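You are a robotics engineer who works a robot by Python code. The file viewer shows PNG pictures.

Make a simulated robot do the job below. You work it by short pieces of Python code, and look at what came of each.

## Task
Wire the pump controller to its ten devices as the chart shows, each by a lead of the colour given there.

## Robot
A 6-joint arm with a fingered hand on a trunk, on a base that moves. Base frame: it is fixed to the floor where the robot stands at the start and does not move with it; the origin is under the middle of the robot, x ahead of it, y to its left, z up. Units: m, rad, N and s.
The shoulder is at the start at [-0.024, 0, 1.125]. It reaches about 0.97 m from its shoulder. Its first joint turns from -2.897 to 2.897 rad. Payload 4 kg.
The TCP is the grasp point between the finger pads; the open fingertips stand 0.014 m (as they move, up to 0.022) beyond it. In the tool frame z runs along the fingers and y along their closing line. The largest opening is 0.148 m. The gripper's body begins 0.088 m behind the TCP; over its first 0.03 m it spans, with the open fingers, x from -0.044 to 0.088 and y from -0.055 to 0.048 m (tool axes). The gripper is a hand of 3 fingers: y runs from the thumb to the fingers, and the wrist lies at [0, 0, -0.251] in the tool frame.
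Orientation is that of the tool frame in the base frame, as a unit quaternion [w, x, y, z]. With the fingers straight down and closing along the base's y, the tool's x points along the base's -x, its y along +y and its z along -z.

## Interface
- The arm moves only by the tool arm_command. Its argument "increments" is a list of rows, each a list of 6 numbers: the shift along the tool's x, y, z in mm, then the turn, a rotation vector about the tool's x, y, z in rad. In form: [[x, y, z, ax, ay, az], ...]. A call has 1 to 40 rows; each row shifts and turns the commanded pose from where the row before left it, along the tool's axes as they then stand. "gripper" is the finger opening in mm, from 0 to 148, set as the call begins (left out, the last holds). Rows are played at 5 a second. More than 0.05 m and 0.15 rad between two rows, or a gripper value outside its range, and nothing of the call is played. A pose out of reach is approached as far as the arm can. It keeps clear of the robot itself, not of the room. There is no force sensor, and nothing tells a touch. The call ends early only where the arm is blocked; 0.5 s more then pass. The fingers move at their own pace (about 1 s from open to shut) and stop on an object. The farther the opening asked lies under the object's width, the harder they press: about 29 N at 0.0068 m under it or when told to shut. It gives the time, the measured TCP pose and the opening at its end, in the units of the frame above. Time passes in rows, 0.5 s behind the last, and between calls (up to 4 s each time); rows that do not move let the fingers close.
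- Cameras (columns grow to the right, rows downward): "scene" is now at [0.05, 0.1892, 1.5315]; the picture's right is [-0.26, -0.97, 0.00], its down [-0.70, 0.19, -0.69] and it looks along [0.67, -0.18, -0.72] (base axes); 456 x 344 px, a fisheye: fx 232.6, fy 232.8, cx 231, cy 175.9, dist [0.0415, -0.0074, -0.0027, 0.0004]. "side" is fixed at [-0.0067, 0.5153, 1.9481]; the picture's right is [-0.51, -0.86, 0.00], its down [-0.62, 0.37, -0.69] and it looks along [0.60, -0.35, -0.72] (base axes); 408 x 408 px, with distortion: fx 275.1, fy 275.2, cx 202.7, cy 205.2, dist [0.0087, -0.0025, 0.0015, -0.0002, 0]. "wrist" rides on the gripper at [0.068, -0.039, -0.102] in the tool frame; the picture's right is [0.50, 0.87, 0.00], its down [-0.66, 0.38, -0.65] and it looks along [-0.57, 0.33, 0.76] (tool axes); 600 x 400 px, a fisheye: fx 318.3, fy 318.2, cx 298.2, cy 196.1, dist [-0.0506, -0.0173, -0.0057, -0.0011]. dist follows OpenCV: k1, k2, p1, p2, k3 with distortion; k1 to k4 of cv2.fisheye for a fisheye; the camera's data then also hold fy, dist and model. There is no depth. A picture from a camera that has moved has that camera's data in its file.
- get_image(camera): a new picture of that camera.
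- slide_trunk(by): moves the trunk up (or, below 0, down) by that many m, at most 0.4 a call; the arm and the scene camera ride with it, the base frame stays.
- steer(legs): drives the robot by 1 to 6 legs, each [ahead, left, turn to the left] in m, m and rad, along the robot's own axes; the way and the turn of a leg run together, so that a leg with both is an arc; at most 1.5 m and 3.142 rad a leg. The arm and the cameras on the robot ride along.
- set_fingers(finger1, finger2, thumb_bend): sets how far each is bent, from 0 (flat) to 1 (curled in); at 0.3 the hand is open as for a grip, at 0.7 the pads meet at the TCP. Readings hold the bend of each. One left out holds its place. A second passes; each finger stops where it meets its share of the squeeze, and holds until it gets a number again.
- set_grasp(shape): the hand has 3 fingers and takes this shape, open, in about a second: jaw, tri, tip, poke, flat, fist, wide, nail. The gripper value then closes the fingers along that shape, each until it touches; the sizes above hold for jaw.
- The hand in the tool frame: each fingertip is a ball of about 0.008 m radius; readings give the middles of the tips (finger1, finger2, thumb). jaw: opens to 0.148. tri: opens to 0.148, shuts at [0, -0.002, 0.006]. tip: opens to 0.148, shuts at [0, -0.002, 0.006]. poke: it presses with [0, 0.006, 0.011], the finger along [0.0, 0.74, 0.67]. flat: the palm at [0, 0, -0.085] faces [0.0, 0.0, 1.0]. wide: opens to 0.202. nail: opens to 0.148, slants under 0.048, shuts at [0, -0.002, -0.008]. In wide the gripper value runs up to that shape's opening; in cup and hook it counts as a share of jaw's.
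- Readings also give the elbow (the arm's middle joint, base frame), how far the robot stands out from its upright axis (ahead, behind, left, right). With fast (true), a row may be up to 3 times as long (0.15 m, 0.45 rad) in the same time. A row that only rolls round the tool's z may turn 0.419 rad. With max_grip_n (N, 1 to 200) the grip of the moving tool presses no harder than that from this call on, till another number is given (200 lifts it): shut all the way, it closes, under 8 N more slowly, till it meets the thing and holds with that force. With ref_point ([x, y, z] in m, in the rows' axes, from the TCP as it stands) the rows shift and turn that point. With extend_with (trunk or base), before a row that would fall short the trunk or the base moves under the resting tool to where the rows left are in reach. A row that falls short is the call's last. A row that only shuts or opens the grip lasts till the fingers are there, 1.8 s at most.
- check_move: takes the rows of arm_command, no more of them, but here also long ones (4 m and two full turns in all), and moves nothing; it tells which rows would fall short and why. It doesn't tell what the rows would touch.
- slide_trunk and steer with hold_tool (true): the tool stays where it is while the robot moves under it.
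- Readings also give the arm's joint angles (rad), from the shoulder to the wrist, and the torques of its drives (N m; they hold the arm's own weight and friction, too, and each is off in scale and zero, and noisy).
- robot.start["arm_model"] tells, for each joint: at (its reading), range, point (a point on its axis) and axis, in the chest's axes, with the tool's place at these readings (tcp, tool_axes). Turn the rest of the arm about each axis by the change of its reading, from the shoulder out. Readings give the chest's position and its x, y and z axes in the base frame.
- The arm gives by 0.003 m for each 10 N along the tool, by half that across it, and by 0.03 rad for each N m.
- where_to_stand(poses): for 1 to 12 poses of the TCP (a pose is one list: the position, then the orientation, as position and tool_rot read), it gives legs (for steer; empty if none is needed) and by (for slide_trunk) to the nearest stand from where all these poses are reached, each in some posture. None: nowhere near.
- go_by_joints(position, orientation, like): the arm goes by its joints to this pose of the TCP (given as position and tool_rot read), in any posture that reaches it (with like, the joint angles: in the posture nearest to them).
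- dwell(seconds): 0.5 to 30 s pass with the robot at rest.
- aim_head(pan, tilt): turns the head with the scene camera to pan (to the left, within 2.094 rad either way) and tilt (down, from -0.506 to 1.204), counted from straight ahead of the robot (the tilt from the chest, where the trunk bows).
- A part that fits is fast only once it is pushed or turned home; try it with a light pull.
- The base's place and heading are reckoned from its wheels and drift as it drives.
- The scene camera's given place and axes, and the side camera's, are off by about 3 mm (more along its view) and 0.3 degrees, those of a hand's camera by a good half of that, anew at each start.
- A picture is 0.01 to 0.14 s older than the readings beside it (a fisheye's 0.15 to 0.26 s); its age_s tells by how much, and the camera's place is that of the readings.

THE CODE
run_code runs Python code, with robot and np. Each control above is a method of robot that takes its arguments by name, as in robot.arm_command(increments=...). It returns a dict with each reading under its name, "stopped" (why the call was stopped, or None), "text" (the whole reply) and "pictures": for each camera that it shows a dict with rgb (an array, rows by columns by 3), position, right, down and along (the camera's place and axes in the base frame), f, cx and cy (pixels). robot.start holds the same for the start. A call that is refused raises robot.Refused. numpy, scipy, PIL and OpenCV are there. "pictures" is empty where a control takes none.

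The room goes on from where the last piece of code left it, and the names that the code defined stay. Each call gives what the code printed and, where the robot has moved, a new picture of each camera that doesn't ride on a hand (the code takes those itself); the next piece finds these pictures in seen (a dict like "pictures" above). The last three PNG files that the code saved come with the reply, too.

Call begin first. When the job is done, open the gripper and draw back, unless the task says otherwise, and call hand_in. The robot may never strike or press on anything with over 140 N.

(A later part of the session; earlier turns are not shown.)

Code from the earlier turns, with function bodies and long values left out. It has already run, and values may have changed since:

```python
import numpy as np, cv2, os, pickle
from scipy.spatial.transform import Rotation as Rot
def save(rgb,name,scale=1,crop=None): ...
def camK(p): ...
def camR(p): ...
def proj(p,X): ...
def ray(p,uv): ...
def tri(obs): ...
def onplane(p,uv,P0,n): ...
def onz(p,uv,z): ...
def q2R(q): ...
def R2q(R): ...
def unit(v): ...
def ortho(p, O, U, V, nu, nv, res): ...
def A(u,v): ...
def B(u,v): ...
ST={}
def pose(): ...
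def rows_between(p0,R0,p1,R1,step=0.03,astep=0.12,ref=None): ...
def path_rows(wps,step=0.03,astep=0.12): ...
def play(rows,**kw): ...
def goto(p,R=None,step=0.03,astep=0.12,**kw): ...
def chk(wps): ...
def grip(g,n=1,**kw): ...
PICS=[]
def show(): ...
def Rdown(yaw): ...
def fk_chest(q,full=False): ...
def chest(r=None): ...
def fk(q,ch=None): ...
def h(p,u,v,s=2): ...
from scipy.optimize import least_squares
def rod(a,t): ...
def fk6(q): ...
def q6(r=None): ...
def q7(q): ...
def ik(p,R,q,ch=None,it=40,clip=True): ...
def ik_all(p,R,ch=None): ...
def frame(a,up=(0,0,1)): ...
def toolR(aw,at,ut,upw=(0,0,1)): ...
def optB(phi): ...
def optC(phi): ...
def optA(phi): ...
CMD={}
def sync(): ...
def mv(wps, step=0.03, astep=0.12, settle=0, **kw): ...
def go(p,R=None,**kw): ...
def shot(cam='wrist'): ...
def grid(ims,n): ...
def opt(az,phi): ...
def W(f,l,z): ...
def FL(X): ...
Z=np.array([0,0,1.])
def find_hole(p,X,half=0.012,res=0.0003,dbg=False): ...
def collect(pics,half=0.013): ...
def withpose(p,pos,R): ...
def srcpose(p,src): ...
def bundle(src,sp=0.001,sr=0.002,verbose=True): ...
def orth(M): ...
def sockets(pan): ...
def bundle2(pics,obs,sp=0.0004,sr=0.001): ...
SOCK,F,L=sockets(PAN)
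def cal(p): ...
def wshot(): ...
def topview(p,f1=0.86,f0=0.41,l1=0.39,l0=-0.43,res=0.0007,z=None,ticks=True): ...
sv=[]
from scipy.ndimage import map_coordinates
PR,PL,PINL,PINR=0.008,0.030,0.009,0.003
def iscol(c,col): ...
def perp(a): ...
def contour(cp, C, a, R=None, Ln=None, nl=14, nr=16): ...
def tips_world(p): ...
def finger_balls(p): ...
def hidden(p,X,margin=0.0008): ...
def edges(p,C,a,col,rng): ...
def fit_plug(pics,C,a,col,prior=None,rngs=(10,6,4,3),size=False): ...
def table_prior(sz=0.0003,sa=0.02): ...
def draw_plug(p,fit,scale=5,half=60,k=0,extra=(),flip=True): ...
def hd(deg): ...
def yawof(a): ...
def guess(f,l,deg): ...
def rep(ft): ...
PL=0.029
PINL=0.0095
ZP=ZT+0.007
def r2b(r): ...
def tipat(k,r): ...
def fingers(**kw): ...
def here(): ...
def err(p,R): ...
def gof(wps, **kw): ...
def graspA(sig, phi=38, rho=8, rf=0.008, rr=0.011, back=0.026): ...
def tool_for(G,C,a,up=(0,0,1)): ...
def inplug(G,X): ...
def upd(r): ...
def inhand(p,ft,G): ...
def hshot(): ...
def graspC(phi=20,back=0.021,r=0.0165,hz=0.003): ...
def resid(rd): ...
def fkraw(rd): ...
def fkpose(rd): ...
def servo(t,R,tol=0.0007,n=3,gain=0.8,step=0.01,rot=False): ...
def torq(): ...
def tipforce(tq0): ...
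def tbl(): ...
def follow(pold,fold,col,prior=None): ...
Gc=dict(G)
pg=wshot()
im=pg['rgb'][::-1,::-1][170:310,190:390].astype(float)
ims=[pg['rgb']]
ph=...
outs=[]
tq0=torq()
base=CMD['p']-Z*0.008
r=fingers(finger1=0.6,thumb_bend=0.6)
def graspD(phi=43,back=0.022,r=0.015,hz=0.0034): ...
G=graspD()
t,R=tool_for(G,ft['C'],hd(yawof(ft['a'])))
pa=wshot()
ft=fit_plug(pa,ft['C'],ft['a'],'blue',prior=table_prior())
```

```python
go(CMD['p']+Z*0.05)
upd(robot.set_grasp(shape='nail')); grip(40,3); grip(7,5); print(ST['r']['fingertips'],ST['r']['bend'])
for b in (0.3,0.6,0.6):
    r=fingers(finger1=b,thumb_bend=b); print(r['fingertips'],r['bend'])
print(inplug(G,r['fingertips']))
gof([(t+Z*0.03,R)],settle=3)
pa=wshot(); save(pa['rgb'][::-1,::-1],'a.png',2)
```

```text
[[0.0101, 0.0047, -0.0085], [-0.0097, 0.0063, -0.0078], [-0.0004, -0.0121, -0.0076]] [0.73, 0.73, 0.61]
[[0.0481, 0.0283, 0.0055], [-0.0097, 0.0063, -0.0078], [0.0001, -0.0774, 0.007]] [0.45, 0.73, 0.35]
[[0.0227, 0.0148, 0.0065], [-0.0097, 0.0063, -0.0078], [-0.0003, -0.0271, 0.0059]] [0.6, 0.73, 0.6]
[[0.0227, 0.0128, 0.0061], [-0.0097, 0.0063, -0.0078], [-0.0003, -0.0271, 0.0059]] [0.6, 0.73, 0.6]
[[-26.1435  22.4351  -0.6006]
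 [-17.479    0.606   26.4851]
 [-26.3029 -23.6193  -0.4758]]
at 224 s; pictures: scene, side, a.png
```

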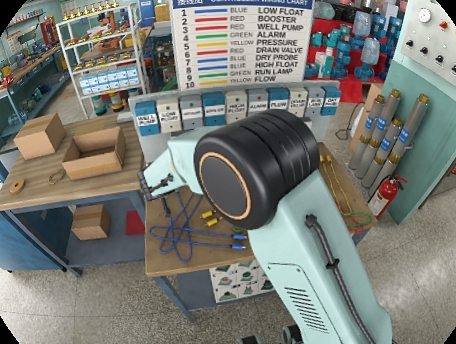

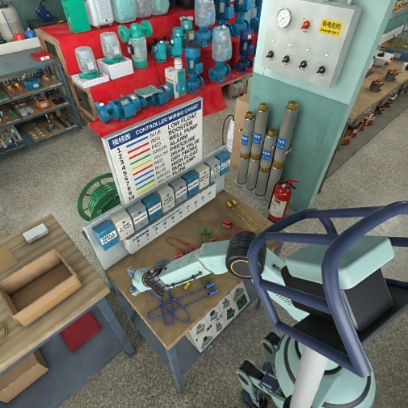

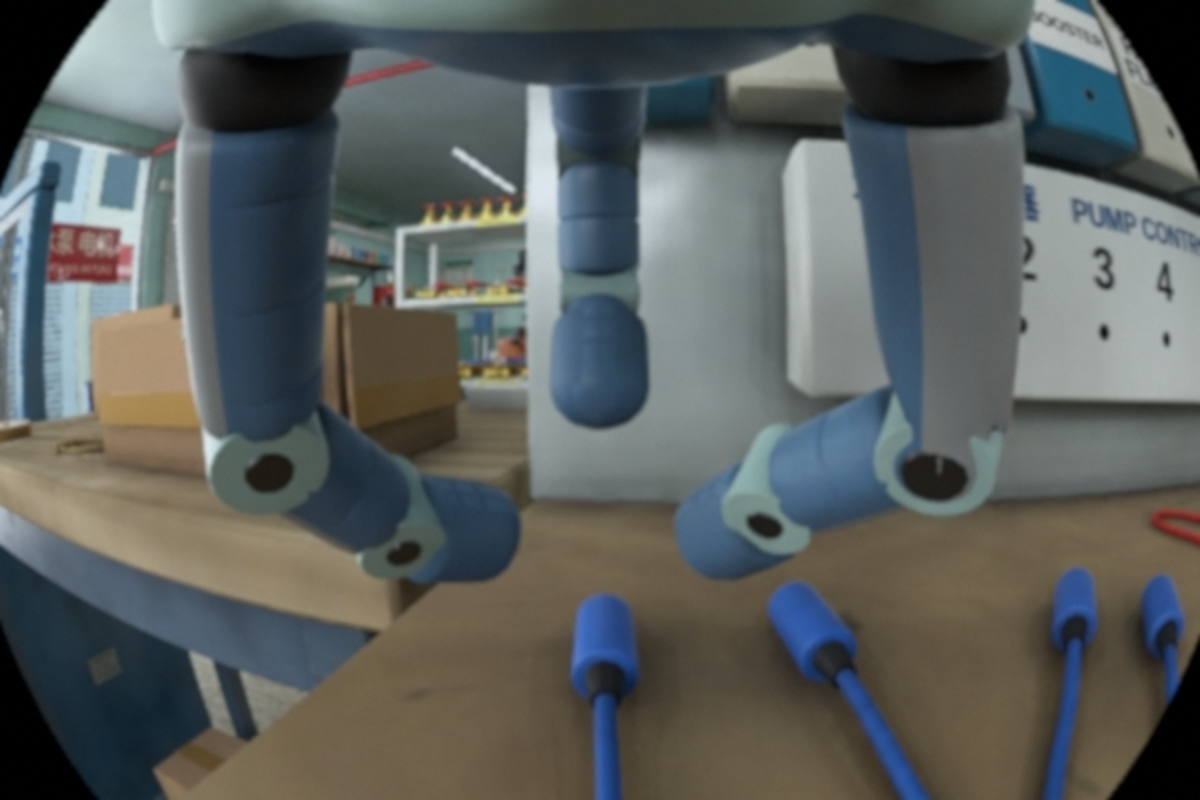

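```python
def touchdown(t,R,dzs=(0.006,0.003,0.001,-0.001,-0.003,-0.005,-0.007),thr=3,start=0.016):
    gof([(t+Z*start,R,0.01)]); servo(t+Z*start,R); go(CMD['p']-Z*0.002); tq0=torq(); base=CMD['p']-Z*(start-0.002)
    for dz in dzs:
        go(base+Z*dz,step=0.005); f=tipforce(tq0); print('  ',dz,err(t,R)[0],f.round(1))
        if f[2]>thr: break
    return tq0
r=fingers(finger1=r2b(0.022),thumb_bend=r2b(0.022)); print(inplug(G,r['fingertips']))
pa=wshot(); ft=fit_plug(pa,ft['C'],ft['a'],'blue',prior=table_prior()); rep(ft)
t,R=tool_for(G,ft['C'],hd(yawof(ft['a'])))
tq0=touchdown(t,R,thr=5)
pb=wshot(); fb=fit_plug(pb,ft['C'],ft['a'],'blue',prior=table_prior()); inhand(pb,fb,G)
r=fingers(finger1=0.72,thumb_bend=0.72); print(r['bend'],inplug(G,r['fingertips']).round(1),tipforce(tq0))
pc=wshot(); fc=fit_plug(pc,fb['C'],fb['a'],'blue',prior=tbl()); inhand(pc,fc,G)
ims=[draw_plug(pb,fb,4),draw_plug(pc,fc,4)]
pl,fl=pc,fc
for dz in (0.008,0.024):
    go(CMD['p']+Z*dz,step=0.006,settle=2); pl,fl=follow(pl,fl,'blue'); inhand(pl,fl,G); print(inplug(G,ST['r']['fingertips']).round(1).tolist()); ims.append(draw_plug(pl,fl,4))
save(grid(ims,2),'a.png')
```

```text
[[-24.699   20.5021   1.2933]
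 [-17.479    0.606   26.4851]
 [-24.945  -20.365    0.6537]]
  plug mid [0.7328 0.3067 0.8549] yaw 10.0 pitch -0.0 n 52 [28, 16, 8] med 0.11 [-0.0181  0.0006]
   0.006 [-0.6 -0.3  5.5] [ 0.2  0.2 -0.5]
   0.003 [-0.3 -0.3  3.9] [ 0.   0.1 -0.3]
   0.001 [-0.3 -0.5  3. ] [ 0.3 -0.4  2.9]
   -0.001 [-0.2 -0.6  2.3] [4.3 2.  4.7]
   -0.003 [ 0.4 -0.4  2.6] [6.3 3.7 7.7]
  in hand: C [ 3.   0.9 -2.7] yaw -0.0 pitch -0.4 n 49 [28, 13, 8] med 0.07
  tips: along [-29.2 -20.7 -28.2] dist [19.2 29.1 20.8]
[0.65, 0.73, 0.69] [[-21.   14.7   2.3]
 [-17.5   0.6  26.5]
 [-20.9 -10.9   3.3]] [ 2.655  -0.8366  5.5663]
  in hand: C [-10.4  -5.5  -1.7] yaw -17.6 pitch -12.9 n 28 [16, 7, 5] med 2.81
  tips: along [-16.9 -14.7  -9.2] dist [16.  25.8  8.9]
  in hand: C [ 3.7 14.3 -7.1] yaw 26.4 pitch -6.3 n 15 [10, 0, 5] med 1.52
  tips: along [-22.3 -28.6 -29.6] dist [13.5 30.8 13.5]
[[-20.6, 15.1, 2.1], [-17.5, 0.6, 26.5], [-16.5, -9.7, 1.5]]
  in hand: C [ 3.7 14.3 -7.1] yaw 26.4 pitch -6.3 n 0 [0, 0, 0] med 9.00
  tips: along [-25.1 -28.6 -26.9] dist [ 9.8 30.8 10.9]
[[-21.3, 9.9, 2.2], [-17.5, 0.6, 26.5], [-15.9, -4.3, 3.4]]
at 234 s; pictures: scene, side, a.png
```

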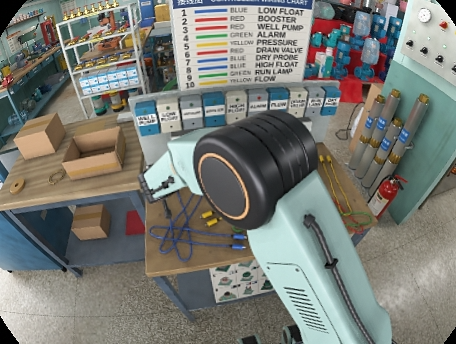

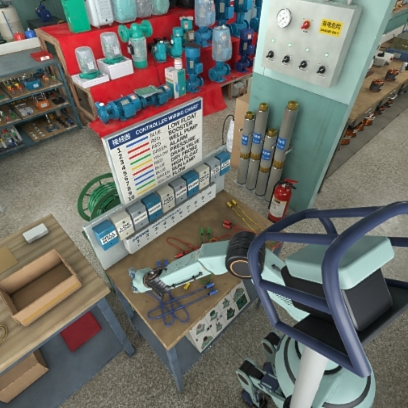

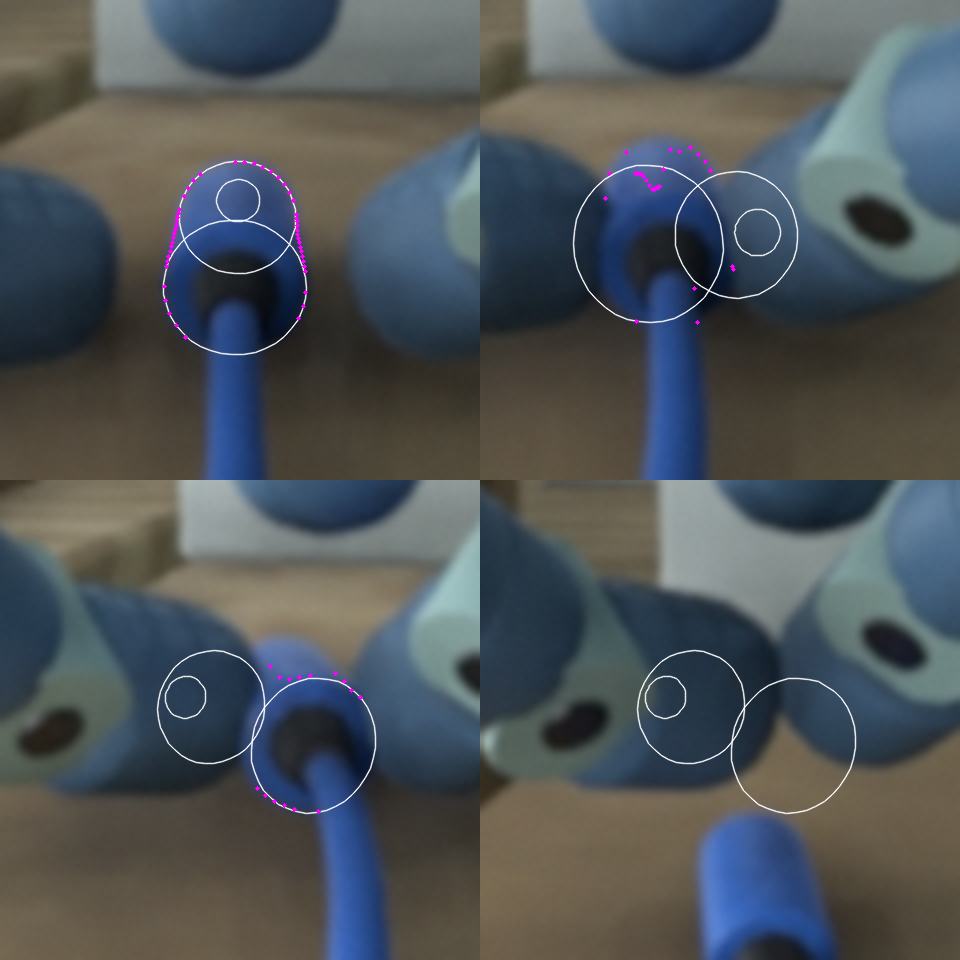

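```python
go(CMD['p']+Z*0.05)
upd(robot.set_grasp(shape='jaw'))
fingers(finger1=0.5,finger2=0.5,thumb_bend=1.0); fingers(finger1=0.55,finger2=0.6,thumb_bend=1.0)
def graspE(phi=20,back=0.017,r1=0.023,r2=0.009,hz=0.0034):
    T1,T2=tipat('finger1',r1),tipat('finger2',r2); l=unit(T1-T2); az=np.degrees(np.arctan2(l[1],l[0]))+90
    a,u=opt(az,phi); P=(T1+T2)/2
    return dict(a=a,u=u,l=np.cross(u,a),C=P+a*back-u*hz,P=P,r1=r1,r2=r2,az=az)
G=graspE(); print(G)
r=fingers(finger1=r2b(0.028),finger2=r2b(0.013)); print(inplug(G,r['fingertips']))
t,R=tool_for(G,*guess(0.73,0.305,10))
gof([(t+Z*0.08,R),(t+Z*0.03,R)],settle=3)
pa=wshot(); save(pa['rgb'][::-1,::-1],'a.png',2); save(topview(pa,0.80,0.64,0.36,0.2,0.0002),'b.png')
```

```text
{'a': array([-0.2301,  0.9111,  0.342 ]), 'u': array([-0.0838,  0.3316, -0.9397]), 'l': array([0.9695, 0.2449, 0.    ]), 'C': array([0.0024, 0.0224, 0.015 ]), 'P': array([0.0061, 0.008 , 0.006 ]), 'r1': 0.023, 'r2': 0.009, 'az': np.float64(104.1758650226044)}
[[-15.2562  20.996    3.609 ]
 [-13.5943 -18.0234   4.6396]
 [-12.4674  -0.6632  53.257 ]]
at 242 s; pictures: scene, side, a.png, b.png
```

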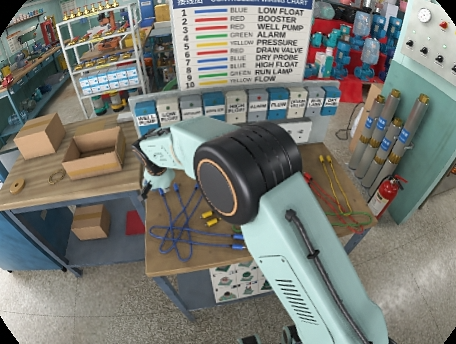

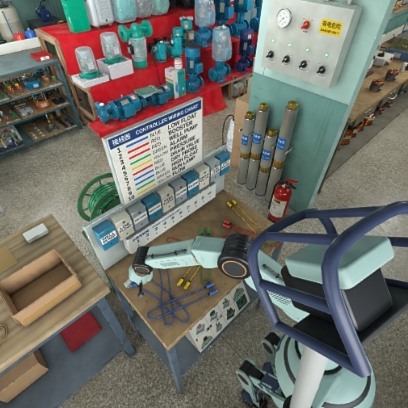

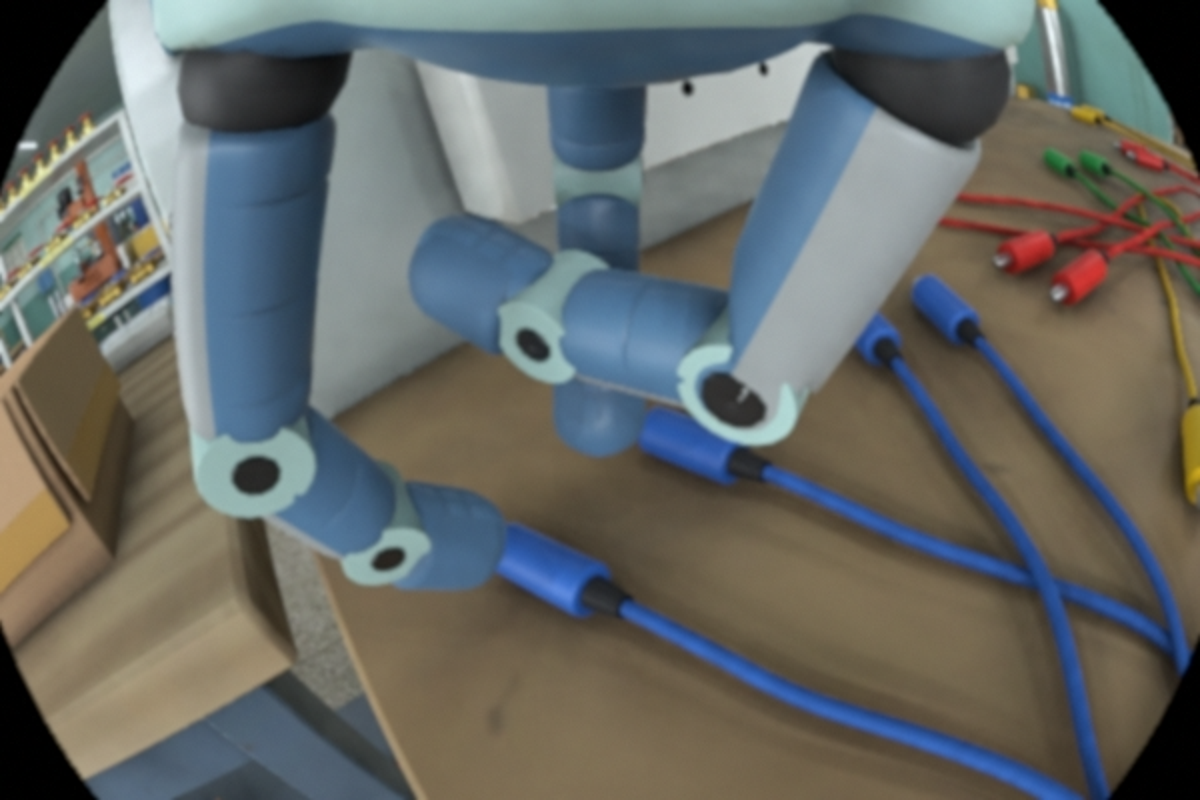

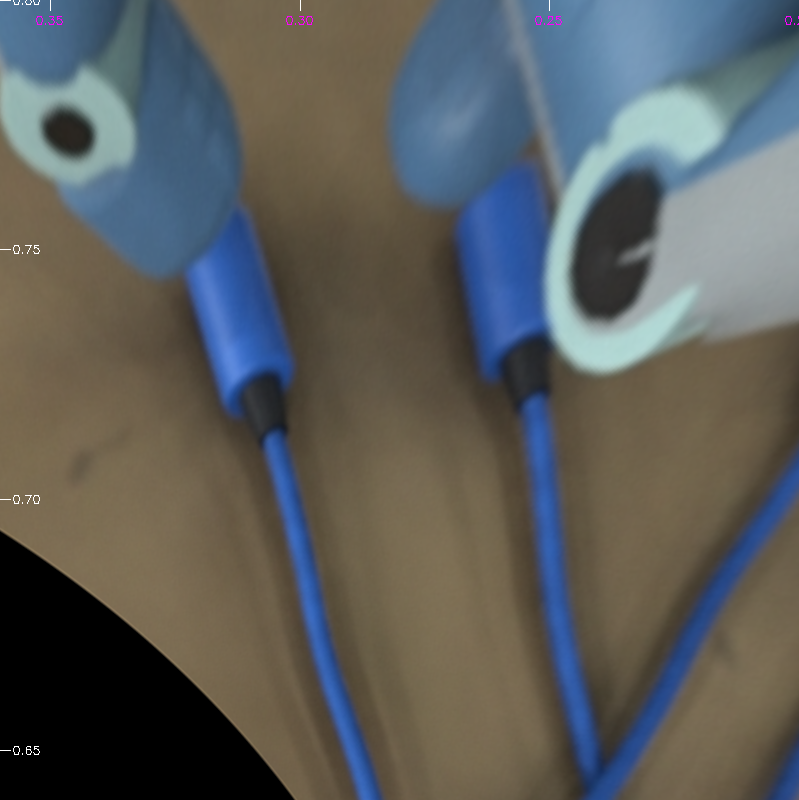

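```python
def px(p,u,v,s=2,k=1):
    x,y=int((1199-u)/2),int((799-v)/2); c=p['rgb'][y-k:y+k+1,x-k:x+k+1].reshape(-1,3).mean(0); return c.round(0),round((c[1]-c[0])/(c[2]-c[0]+1e-6),2)
for n,p,uv in [('plug',pa,(550,560)),('plug hi',pa,(545,578)),('plug',pa,(690,435)),('fin',pa,(460,530)),('fin2',pa,(600,425)),('fin',pa,(470,260)),('table',pa,(600,700)),('mint',pa,(360,570)),('plug',pg,(600,490)),('plugdark',pg,(545,458)),('fin',pg,(550,510)),('fin2',pg,(605,445))]:
    print(n,*px(p,*uv))
def chan(c,col):
    r,g,b=c[...,0],c[...,1],c[...,2]
    if col=='blue': return 0.46*(b-r)-(g-r)
ims=[]
for p in (pg,pc,pa):
    s_=chan(p['rgb'].astype(float),'blue')[::-1,::-1][200:320,220:380]
    ims.append(np.repeat(np.clip(s_*7+60,0,255)[...,None],3,2))
save(np.hstack(ims),'a.png',3.5)
```

```text
plug [ 44.  84. 157.] 0.36
plug hi [ 78. 119. 198.] 0.34
plug [ 43.  84. 159.] 0.36
fin [ 65.  95. 123.] 0.51
fin2 [107. 134. 162.] 0.5
fin [ 73. 105. 136.] 0.5
table [120. 105.  82.] 0.38
mint [150. 180. 177.] 1.13
plug [ 36.  75. 144.] 0.36
plugdark [ 29.  54. 101.] 0.35
fin [ 71. 104. 137.] 0.49
fin2 [ 67.  90. 114.] 0.5
at 242 s; pictures: a.png
```

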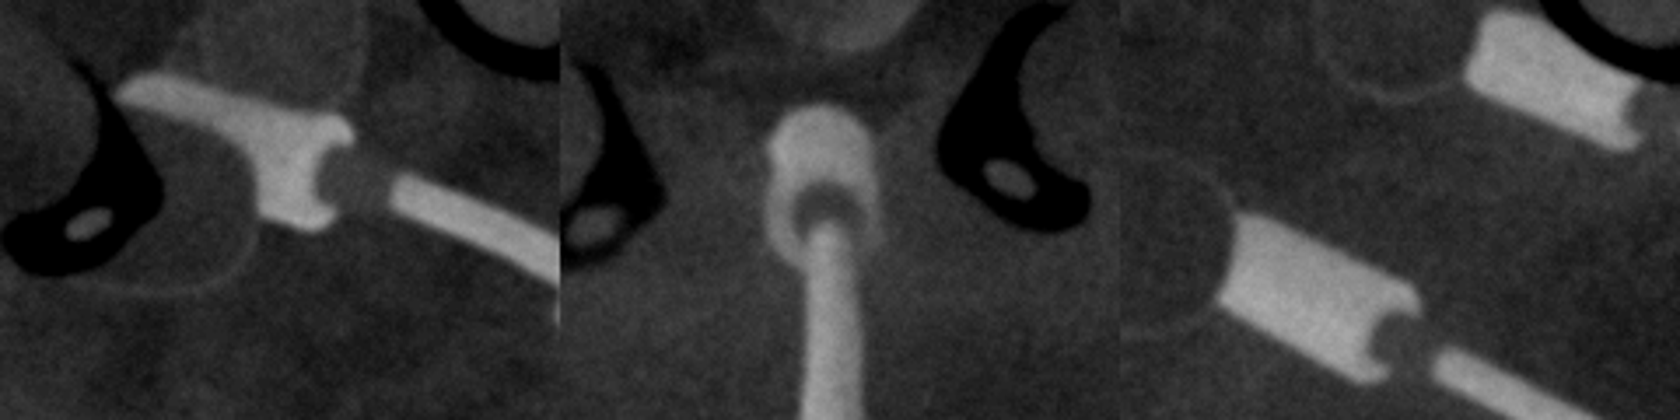

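```python
lib9=r'''
def chan(c,col):
    r,g,b=c[...,0],c[...,1],c[...,2]; n=g-0.55*r-0.45*b
    return {'blue':-n,'red':-n,'green':n,'yellow':n+0.3*(g-b)}[col]
def iscol(c,col):
    c=np.asarray(c,float); r,g,b=c[...,0],c[...,1],c[...,2]; s=chan(c,col); m=c.max(-1)
    if col=='blue': return (s>2.0+0.012*m)&(b>r+22)
    if col=='red': return (s>6+0.16*m)&(r>b+20)
    if col=='green': return (s>6+0.24*m)&(g>b+10)
    if col=='yellow': return (s>6+0.17*m)&(r>g)
def edges(p,C,a,col,rng):
    s,rad,tan,kind=contour(p['position'],C,a,nl=18,nr=22); X=C+s[:,None]*PL*a+rad*PR
    uv=proj(p,X); t=proj(p,X+tan*1e-4)-uv; n=np.c_[t[:,1],-t[:,0]]; n/=np.linalg.norm(n,axis=1)[:,None]+1e-12
    n*=np.sign(((uv-proj(p,C-a*PL/2))*n).sum(1))[:,None]
    ds=np.arange(-rng-6,rng+6.01,0.25); P=uv[:,None]+ds[None,:,None]*n[:,None]
    if 'g32' not in p: p['g32']=cv2.GaussianBlur(p['rgb'].astype(np.float32),(0,0),0.6)
    prof=np.stack([map_coordinates(p['g32'][...,c],[P[...,1],P[...,0]],order=1,mode='nearest') for c in range(3)],-1)
    cp=p['position']; U=X-cp; D=np.linalg.norm(U,axis=1); U=U/D[:,None]; occ=np.zeros(len(X),bool)
    for sa,ra in [(-PL-k*0.002,0.0046 if k<6 else 0.0036) for k in range(0,14)]+[(k*0.002,0.0036) for k in range(1,5)]:
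        c=C+a*sa; ss=U@(c-cp); occ|=(np.linalg.norm(cp+U*ss[:,None]-c,axis=1)<ra)&((ss<D+0.001)|(sa<0))&(kind>0)
    near=np.zeros(len(X),bool)
    for k,(c,r) in enumerate(finger_balls(p)):
        if p.get('held') and k//9==1: continue
        ss=U@(c-cp); near|=(np.linalg.norm(cp+U*ss[:,None]-c,axis=1)<r+0.007)&(ss<D+0.004)
    ok=~occ&(uv[:,0]>8)&(uv[:,0]<592)&(uv[:,1]>8)&(uv[:,1]<392); off=np.zeros(len(s)); ins=iscol(prof,col); S=chan(prof,col)
    for i in range(len(s)):
        if not ok[i]: continue
        m=ins[i]; tr=[j for j in range(18,len(ds)-19) if m[j] and not m[j+1] and m[j-12:j].all() and not m[j+3:j+13].any()]
        if not tr: ok[i]=False; continue
        j=min(tr,key=lambda j:abs(ds[j]))
        for it in range(3):
            j=int(np.clip(j,17,len(ds)-18)); si=S[i,j-16:j-10].mean(); so=S[i,j+11:j+17].mean()
            g=(S[i,j-10:j+11]-so)/(si-so+1e-6); e=ds[j-10]-0.125+np.clip((g-0.15)/0.7,0,1).sum()*0.25; j=int(round((e-ds[0])/0.25))
        j=int(np.clip(j,17,len(ds)-18)); co=prof[i,j+11:j+17].mean(0)
        if si-so<(5 if col=='blue' else 12): ok[i]=False
        if near[i] and (co[2]-co[0]>9 or co[1]-co[0]>12): ok[i]=False
        off[i]=e
    return dict(s=s[ok],rad=rad[ok],n=n[ok],uv=(uv+off[:,None]*n)[ok],kind=kind[ok],tot=len(s))
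def hshot():
    p=wshot(); p['held']=True; return p
def follow(pold,fold,col,prior=None,**kw):
    t0,R0=pold['tool']; p=hshot(); t1,R1=p['tool']; M=R1@R0.T
    f=fit_plug(p,t1+M@(fold['C']-t0),M@fold['a'],col,prior=prior,**kw); return p,f
'''
open('lib9.py','w').write(lib9); exec(lib9)
ph['held']=True; t_,R_=ph['tool']; G0=graspC(); mid=np.mean(ph['rd']['fingertips'][:2],0)-G0['u']*0.004
f_=fit_plug(ph,t_+R_@(mid+G0['a']*0.02),R_@G0['a'],'blue'); inhand(ph,f_,G0)
ft=fit_plug(pa,*guess(0.738,0.313,15),'blue',prior=table_prior()); rep(ft)
save(np.hstack([draw_plug(ph,f_,5),draw_plug(pa,ft,5)]),'a.png')
```

```text
in hand: C [-6.4  2.3 -4.1] yaw -1.5 pitch -1.0 n 29 [10, 7, 12] med 0.10
  tips: along [-17.6 -14.  -12.5] dist [ 9.7 16.7 55.3]
  plug mid [0.7363 0.3125 0.855 ] yaw 16.2 pitch -0.5 n 53 [36, 5, 12] med 0.17 [ 0.583  -0.0006]
at 242 s; pictures: a.png
```

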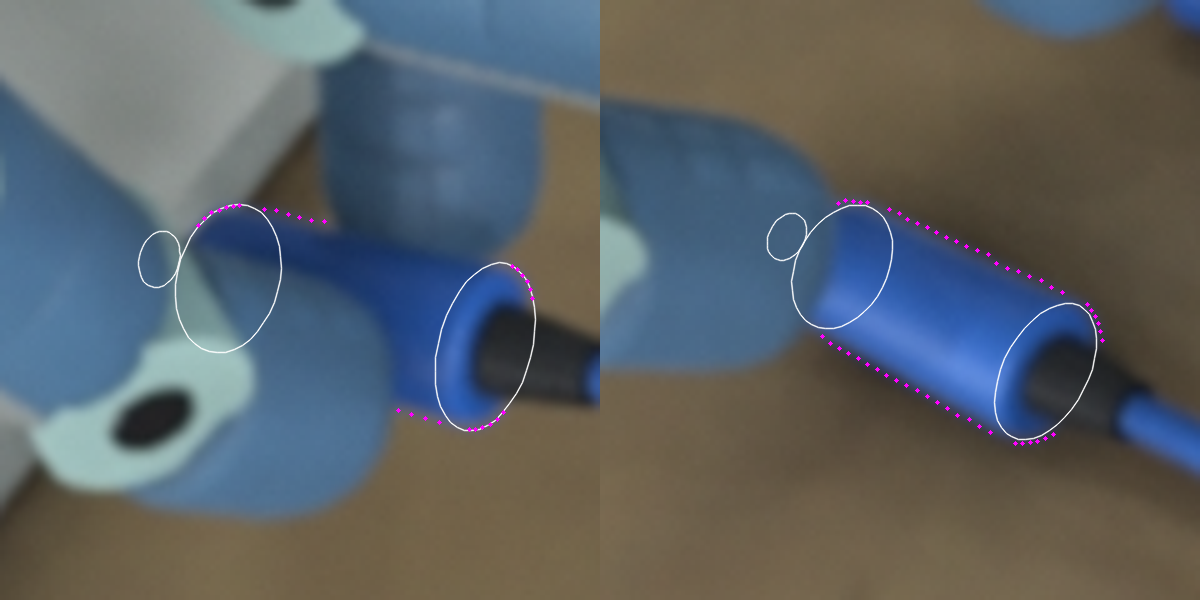

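```python
lib9=lib9.replace("ins=iscol(prof,col); S=chan(prof,col)","ins=iscol(prof,col); S=chan(prof,col)\n    if 'lin' not in p: p['lin']=cv2.GaussianBlur(((p['rgb']/255.)**GAM[0]).astype(np.float32),(0,0),0.5)\n    lp=np.stack([map_coordinates(p['lin'][...,c],[P[...,1],P[...,0]],order=1,mode='nearest') for c in range(3)],-1)")
lib9=lib9.replace("g=(S[i,j-10:j+11]-so)/(si-so+1e-6);","li=lp[i,j-16:j-10].mean(0); lo=lp[i,j+11:j+17].mean(0); w=li-0.9*lo*(li@lo)/(lo@lo+1e-9); g=(lp[i,j-10:j+11]-lo)@w/((li-lo)@w+1e-9);")
lib9=lib9.replace("not m[j+3:j+13].any()","not m[j+3:j+13].any()]\n        tr=[j-2 for j in tr")
lib9="GAM=[2.2]\n"+lib9+r'''
def fit_plug(pics,C,a,col,prior=None,rngs=(10,6,4,3),size=False):
    if isinstance(pics,dict): pics=[pics]
    C=np.array(C,float); a=unit(a); dR0,dL0=SZ.get(col,(0,0))
    for rng in rngs:
        E=[edges(p,C,a,col,rng) for p in pics]; e1,e2=perp(a); ne=sum(len(e['s']) for e in E)
        def un(x):
            Rr=Rot.from_rotvec(e1*x[3]*30+e2*x[4]*30).as_matrix(); an=Rr@a; return C-a*PL/2+x[:3]+an*PL/2,an,Rr
        def raw(x):
            Cn,an,Rr=un(x); res=[np.zeros(0)]; dR,dL=(x[5],x[6]) if size else (dR0,dL0)
            for p,e in zip(pics,E):
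                if len(e['s']): res.append(((proj(p,Cn+an*dL/2+e['s'][:,None]*(PL+dL)*an+e['rad']@Rr.T*(PR+dR))-e['uv'])*e['n']).sum(1))
            return np.concatenate(res)
        sc=2.0 if rng>=7 else 0.5
        def f(x):
            r=raw(x); r=np.sign(r)*sc*np.sqrt(np.log1p((r/sc)**2))/0.4
            return np.concatenate([r,x[:5]/0.01,x[5:]/0.002]+([prior(*un(x)[:2])] if prior else []))
        s_=least_squares(f,np.zeros(7),x_scale=0.001); C,a,_=un(s_.x)
    r=raw(s_.x)
    return dict(C=C,a=a,n=ne,med=float(np.median(np.abs(r))) if ne else 9,E=E,size=s_.x[5:],col=col,kinds=[int(sum((e['kind']==k).sum() for e in E)) for k in range(3)])
'''
SZ={}
open('lib9.py','w').write(lib9); exec(lib9)
def test():
    for pid,g in [(33,(0.7252,0.2962,8.7)),(44,(0.7308,0.2884,1.8)),(pa['id'],(0.738,0.313,15)),(pb['id'],(0.7328,0.3067,10))]:
        p=cal(PICS[pid]); p.pop('lin',None)
        ft=fit_plug(p,*guess(*g),'blue',prior=table_prior(0.0001,0.005),size=True); rep(ft)
    for col,k,g in [('yellow',1,(0.5734,0.1549,108)),('yellow',2,(0.5734,0.1549,108)),('red',1,(0.6816,0.088,79)),('red',1,(0.555,-0.007,-170)),('green',1,(0.545,-0.111,84)),('green',0,(0.545,-0.111,84)),('blue',1,(0.473,0.0965,-109))]:
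        p=cal(PICS[sv[k]['id']]); p.pop('lin',None); print(col,end='')
        ft=fit_plug(p,*guess(*g),col,prior=table_prior(0.0001,0.005),size=True); rep(ft)
for gm in (2.2,1.0):
    GAM[0]=gm; print(gm); test()
GAM[0]=2.2
```

```text
2.2
  plug mid [0.7259 0.295  0.855 ] yaw 8.0 pitch 0.0 n 70 [36, 22, 12] med 0.11 [-0.3305  1.0132]
  plug mid [0.7309 0.2883 0.855 ] yaw 1.0 pitch -0.0 n 69 [36, 21, 12] med 0.08 [-0.4399  1.0609]
  plug mid [0.7365 0.3124 0.855 ] yaw 16.0 pitch 0.0 n 53 [36, 5, 12] med 0.11 [-0.2444  0.8167]
  plug mid [0.7367 0.3078 0.855 ] yaw 9.6 pitch 0.2 n 65 [36, 22, 7] med 0.15 [-0.0015 -0.3404]
yellow  plug mid [0.5751 0.1547 0.855 ] yaw 107.8 pitch -0.0 n 70 [36, 22, 12] med 0.09 [-0.6402 -2.0429]
yellow  plug mid [0.575  0.1544 0.855 ] yaw 108.2 pitch 0.0 n 62 [36, 14, 12] med 0.09 [-0.436  -0.4058]
red  plug mid [0.6845 0.0892 0.855 ] yaw 76.9 pitch -0.0 n 70 [36, 22, 12] med 0.16 [-1.0445 -4.1811]
red  plug mid [ 0.556  -0.0085  0.855 ] yaw -164.0 pitch 0.0 n 62 [36, 14, 12] med 0.07 [-0.5029 -0.672 ]
green  plug mid [ 0.547  -0.1112  0.855 ] yaw 78.4 pitch 0.0 n 62 [36, 14, 12] med 0.12 [-0.5391 -1.8618]
green  plug mid [ 0.5471 -0.1086  0.855 ] yaw 78.7 pitch -0.0 n 70 [36, 22, 12] med 0.09 [-0.5402 -2.44  ]
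blue  plug mid [0.4752 0.096  0.855 ] yaw -109.3 pitch 0.0 n 62 [36, 14, 12] med 0.08 [-0.4498 -2.121 ]
1.0
  plug mid [0.726 0.295 0.855] yaw 8.3 pitch -0.0 n 70 [36, 22, 12] med 0.07 [-0.0763  0.4297]
  plug mid [0.731  0.2883 0.855 ] yaw 1.1 pitch -0.0 n 70 [36, 22, 12] med 0.07 [-0.0177  0.6879]
  plug mid [0.7365 0.3125 0.855 ] yaw 16.3 pitch -0.0 n 53 [36, 5, 12] med 0.09 [0.0716 0.2766]
  plug mid [0.7365 0.3078 0.855 ] yaw 9.8 pitch 0.2 n 66 [36, 22, 8] med 0.11 [ 0.0432 -0.011 ]
yellow  plug mid [0.5752 0.1542 0.855 ] yaw 108.1 pitch -0.0 n 70 [36, 22, 12] med 0.11 [-0.1235 -1.6013]
yellow  plug mid [0.575  0.1545 0.855 ] yaw 108.2 pitch 0.0 n 62 [36, 14, 12] med 0.05 [-0.0512 -0.1041]
red  plug mid [0.6845 0.0886 0.855 ] yaw 77.5 pitch -0.0 n 70 [36, 22, 12] med 0.20 [-0.2563 -3.3491]
red  plug mid [ 0.5561 -0.0087  0.855 ] yaw -164.0 pitch 0.1 n 62 [36, 14, 12] med 0.09 [ 0.0572 -0.1405]
green  plug mid [ 0.547  -0.1109  0.855 ] yaw 78.6 pitch 0.0 n 62 [36, 14, 12] med 0.11 [-0.1851 -1.2198]
green  plug mid [ 0.5469 -0.1091  0.855 ] yaw 78.8 pitch -0.0 n 70 [36, 22, 12] med 0.11 [-0.1914 -2.154 ]
blue  plug mid [0.4753 0.0958 0.855 ] yaw -109.3 pitch 0.0 n 62 [36, 14, 12] med 0.08 [ 0.11   -1.4145]
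at 242 s; pictures: none, as the robot has not moved
```

```python
GAM[0]=1.0; lib9=lib9.replace("GAM=[2.2]","GAM=[1.0]"); open('lib9.py','w').write(lib9)
pa=cal(PICS[pa['id']]); ft=fit_plug(pa,*guess(0.738,0.313,15),'blue',prior=table_prior()); rep(ft)
t,R=tool_for(G,ft['C'],hd(yawof(ft['a'])))
tq0=touchdown(t,R,thr=2,dzs=(0.004,0.001,-0.001,-0.003,-0.005))
pb=hshot(); fb=fit_plug(pb,ft['C'],ft['a'],'blue',prior=table_prior()); inhand(pb,fb,G)
r=fingers(finger1=0.68,finger2=0.72); print(r['bend'],inplug(G,r['fingertips']).round(1),tipforce(tq0))
pc=hshot(); fc=fit_plug(pc,fb['C'],fb['a'],'blue',prior=table_prior()); inhand(pc,fc,G)
ims=[draw_plug(pb,fb,4),draw_plug(pc,fc,4)]
pl,fl=pc,fc
for dz in (0.008,0.024):
    go(CMD['p']+Z*dz,step=0.006,settle=2); pl,fl=follow(pl,fl,'blue'); inhand(pl,fl,G); print(inplug(G,ST['r']['fingertips']).round(1).tolist()); ims.append(draw_plug(pl,fl,4))
save(grid(ims,2),'a.png')
```

```text
plug mid [0.7361 0.3125 0.8553] yaw 16.6 pitch 0.7 n 53 [36, 5, 12] med 0.19 [0. 0.]
   0.004 [-0.2  0.8  4.6] [ 0.9  0.3 -0.4]
   0.001 [0.5 0.2 0.9] [ 0.1  0.1 -0.2]
   -0.001 [-0.2  1.7 -0.4] [1.1 0.6 0.4]
   -0.003 [ 0.4  1.4 -1. ] [1.2 0.7 3.3]
  in hand: C [-0.9 -1.1  0.5] yaw 1.0 pitch 0.7 n 59 [25, 22, 12] med 0.24
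  tips: along [-13.9 -12.9 -10.9] dist [22.6 17.2 52.4]
[0.6, 0.72, 1.0] [[-14.5  14.   -1. ]
 [-20.6 -11.3   3.7]
 [-12.5  -0.8  52.8]] [ 0.46    6.8437 11.5732]
  in hand: C [ 0.   0.2 -3.9] yaw -3.4 pitch 0.7 n 50 [21, 17, 12] med 0.21
  tips: along [-15.3 -19.8 -11.7] dist [13.3 14.9 56.9]
  in hand: C [-0.3  0.3 -6.3] yaw 4.1 pitch 3.4 n 40 [15, 13, 12] med 0.37
  tips: along [-15.5 -21.6  -9.3] dist [13.4 16.3 59.2]
[[-16.9, 11.7, -2.6], [-21.7, -12.0, 4.7], [-13.1, -0.7, 52.3]]
  in hand: C [  7.6  -9.6 -31.7] yaw -9.1 pitch -11.3 n 17 [10, 0, 7] med 0.22
  tips: along [-34.7 -33.7 -37.6] dist [24.7 30.2 79.7]
[[-20.1, 2.9, -1.9], [-20.3, -11.5, 3.9], [-12.6, -1.8, 53.8]]
at 249 s; pictures: scene, side, a.png
```

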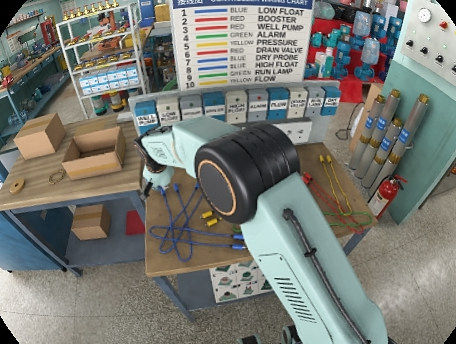

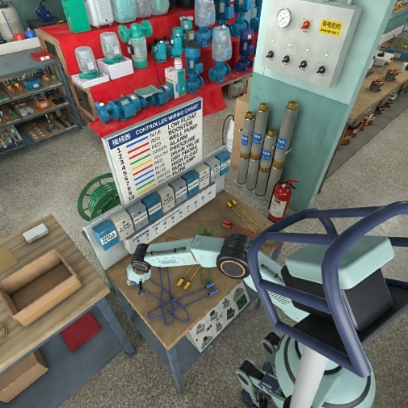

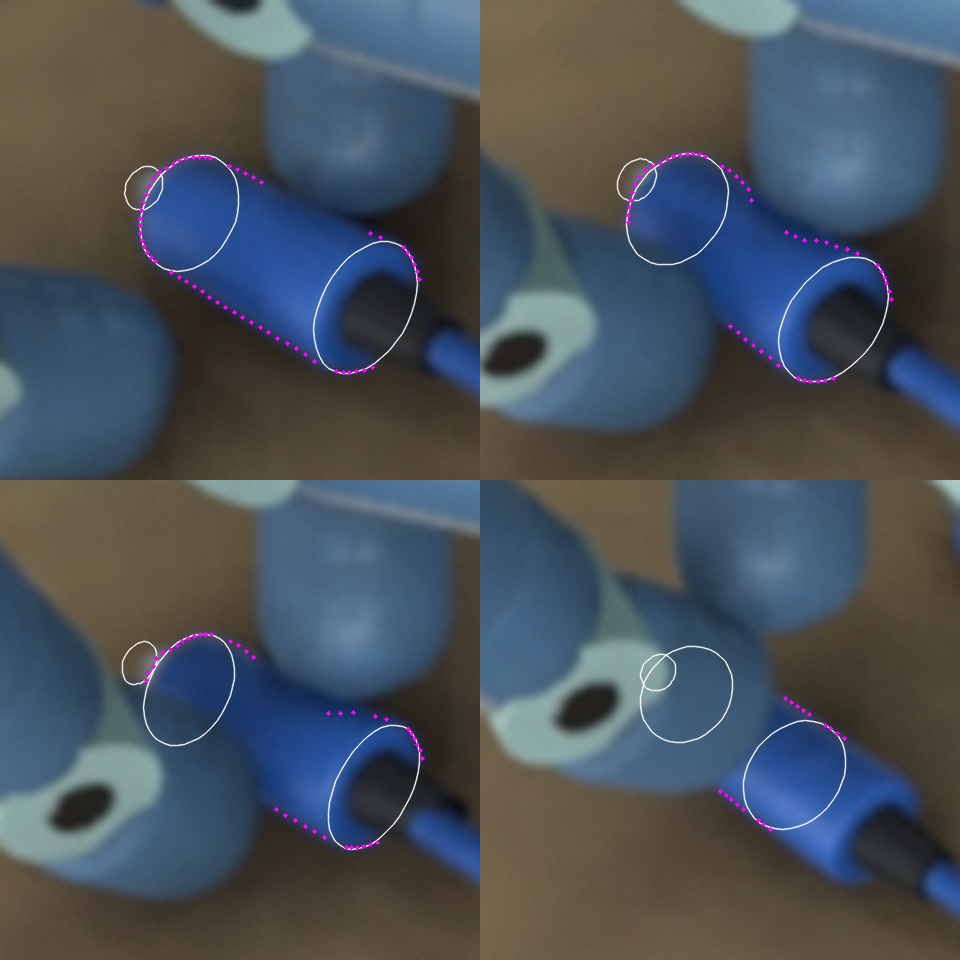

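```python
fingers(finger1=r2b(0.03),finger2=r2b(0.03))
G=graspC(phi=17,back=0.017,r=0.016,hz=0.0034)
r=fingers(finger1=r2b(0.0235),finger2=r2b(0.0235)); print(inplug(G,r['fingertips']))
t,R=tool_for(G,ft['C'],hd(yawof(ft['a'])))
gof([(t+Z*0.035,R)],settle=3,max_grip_n=12)
pa=wshot(); ft=fit_plug(pa,ft['C'],ft['a'],'blue',prior=table_prior()); rep(ft)
save(np.hstack([draw_plug(pa,ft,5),topview(pa,0.80,0.68,0.37,0.25,0.0002)[:600,:600]]),'a.png')
```

```text
[[-13.3289  22.3      4.7315]
 [-13.366  -21.6      4.511 ]
 [-10.7249  -0.6     50.597 ]]
  plug mid [0.736  0.3061 0.8552] yaw 12.6 pitch 0.6 n 70 [36, 22, 12] med 0.05 [0. 0.]
at 253 s; pictures: scene, side, a.png
```

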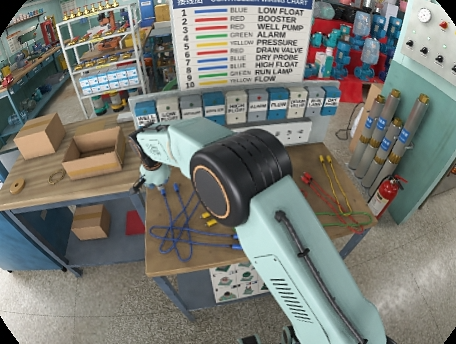

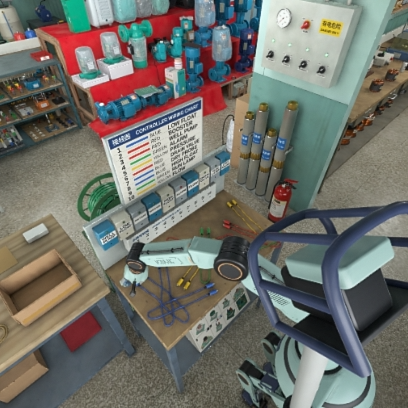

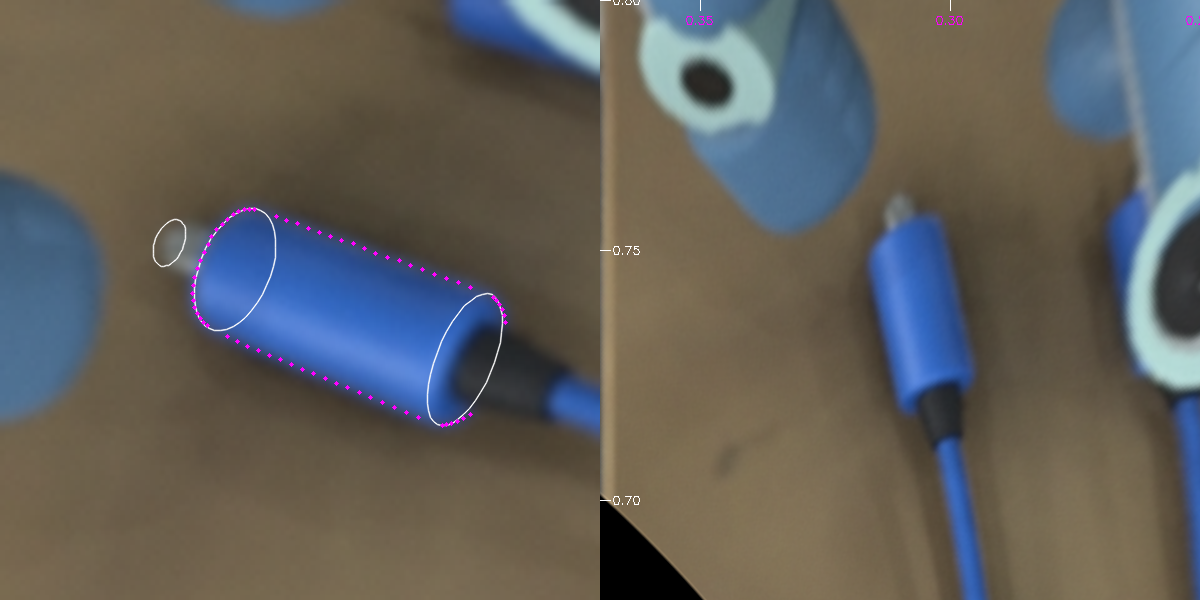

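```python
t,R=tool_for(G,ft['C'],hd(yawof(ft['a'])))
tq0=touchdown(t,R,thr=1.5,dzs=(0.004,0.001,-0.001,-0.002,-0.003,-0.004))
pb=hshot(); fb=fit_plug(pb,ft['C'],ft['a'],'blue',prior=table_prior()); inhand(pb,fb,G)
ims=[draw_plug(pb,fb,4)]; pc,fc=pb,fb
for b in (0.65,0.67,0.69):
    r=fingers(finger1=b,finger2=b); print(b,r['bend'],inplug(G,r['fingertips'])[:2].round(1).tolist(),tipforce(tq0).round(1))
    pc=hshot(); fc=fit_plug(pc,fc['C'],fc['a'],'blue',prior=table_prior()); inhand(pc,fc,G); ims.append(draw_plug(pc,fc,4))
pl,fl=pc,fc
for dz in (0.008,0.024):
    go(CMD['p']+Z*dz,step=0.006,settle=2); pl,fl=follow(pl,fl,'blue'); inhand(pl,fl,G); print(inplug(G,ST['r']['fingertips']).round(1).tolist()); ims.append(draw_plug(pl,fl,4))
save(grid(ims,3),'a.png')
```

```text
0.004 [-0.5 -0.4  3.1] [-1.2 -0.4  0.6]
   0.001 [ 0.5 -0.8  0.9] [ 0.5 -0.1  0. ]
   -0.001 [-0.4  0.4 -0.6] [1.6 0.3 0.1]
   -0.002 [ 0.1  0.2 -0.9] [0.4 0.9 3.1]
  in hand: C [-0.1  0.6  1.3] yaw 0.8 pitch 1.1 n 64 [32, 20, 12] med 0.13
  tips: along [-13.9 -13.5  -9.6] dist [20.9 22.3 49.6]
0.65 [0.66, 0.63, 0.99] [[-17.4, 14.9, 1.8], [-13.9, -17.7, 1.6]] [4.4 0.9 6.7]
  in hand: C [-0.9  0.2 -1.4] yaw 0.5 pitch 0.7 n 43 [17, 14, 12] med 0.11
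  tips: along [-16.3 -13.1  -9.1] dist [15.3 18.1 52.2]
0.67 [0.67, 0.66, 1.0] [[-18.0, 10.9, 3.3], [-18.6, -13.5, 2.6]] [4.1 3.1 5. ]
  in hand: C [-3.  -1.6 -0.5] yaw -2.2 pitch 0.6 n 34 [9, 13, 12] med 0.17
  tips: along [-15.4 -15.2  -8.3] dist [12.6 12.9 53.4]
0.69 [0.67, 0.66, 1.0] [[-17.1, 12.2, 1.5], [-17.1, -13.3, 1.7]] [1.2 0.3 7.5]
  in hand: C [-2.5 -1.7 -1.4] yaw -3.5 pitch 1.0 n 33 [8, 13, 12] med 0.15
  tips: along [-15.5 -13.9  -8.4] dist [13.4 12.9 54.3]
  in hand: C [-2.3 -2.1 -2.7] yaw -2.2 pitch 2.2 n 34 [10, 12, 12] med 0.15
  tips: along [-16.  -14.3  -4.9] dist [13.3 13.2 54.8]
[[-18.0, 10.8, 1.7], [-17.2, -14.0, 1.3], [-9.2, 0.0, 51.9]]
  in hand: C [-1.8 -2.3 -2.5] yaw -1.6 pitch 5.1 n 35 [12, 11, 12] med 0.15
  tips: along [-16.1 -14.6  -2.6] dist [13.8 13.2 54.9]
[[-18.0, 10.8, 1.7], [-17.2, -14.0, 1.3], [-9.2, 0.0, 51.9]]
at 265 s; pictures: scene, side, a.png
```

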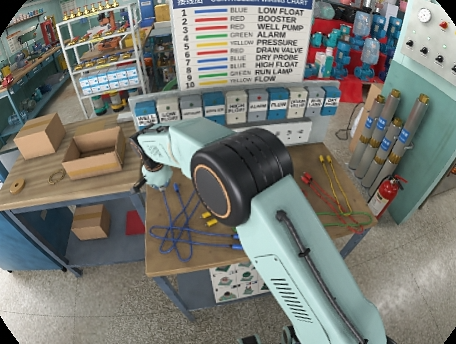

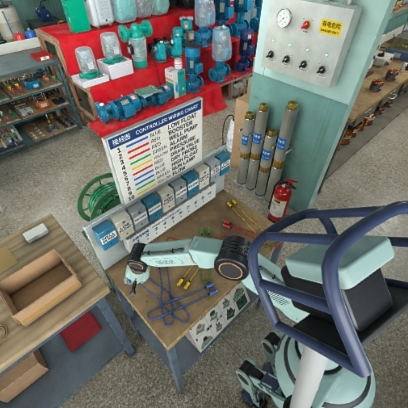

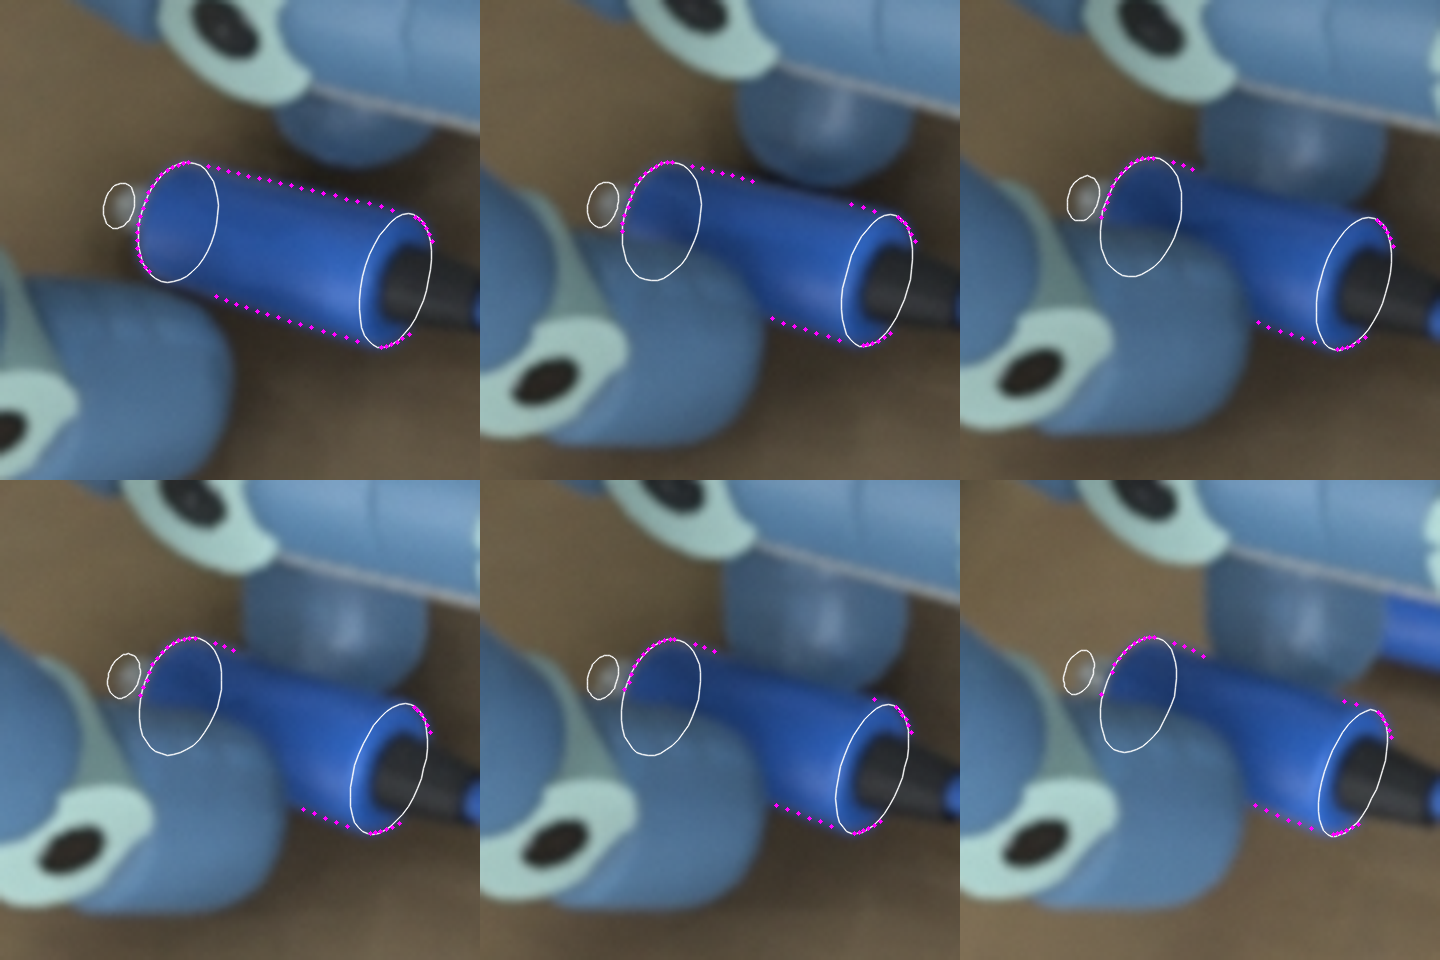

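```python
def pinch_prior(p,w=1.0):
    T=tips_world(p)[:2]; mid=T.mean(0); l=unit(T[0]-T[1])
    def pr(C,a):
        v=mid-C; v=v-(v@a)*a; u=np.cross(a,l)
        return np.array([v@l/0.0006,(v@u-0.0042)/0.0015,(a@l)/0.06])*w
    return pr
def follow(pold,fold,col,**kw):
    t0,R0=pold['tool']; p=hshot(); t1,R1=p['tool']; M=R1@R0.T
    f=fit_plug(p,t1+M@(fold['C']-t0),M@fold['a'],col,prior=pinch_prior(p),**kw); return p,f
def held(p,f):
    t_,R_=p['tool']; a=R_.T@f['a']; u=unit(G['u']-(G['u']@a)*a); return dict(C=R_.T@(f['C']-t_),a=a,u=u,l=np.cross(u,a))
H=held(pl,fl); t,R=tool_for(H,SOCK['c1']-F*(PINL+0.015),F)
gof([(here()[0]+Z*0.03-F*0.01,None,0.015),(t-F*0.02,R,0.015),(t,R,0.01)],settle=3)
pl,fl=follow(pl,fl,'blue'); inhand(pl,fl,G); print(FL(fl['C']+fl['a']*PINL-SOCK['c1'])*1000,yawof(fl['a']),np.degrees(fl['a'][2]))
save(pl['rgb'][::-1,::-1],'a.png',2); save(draw_plug(pl,fl,6,70,extra=[(SOCK['c1'],0.003)]),'b.png')
```

```text
in hand: C [-2.1 -2.3 -1.2] yaw -2.9 pitch 10.3 n 31 [11, 8, 12] med 0.20
  tips: along [-15.7 -15.1   2.4] dist [13.6 13.2 53.6]
[-14.523    0.8257   1.1437] -1.409949371783362 5.338537390241321
at 268 s; pictures: scene, side, a.png, b.png
```

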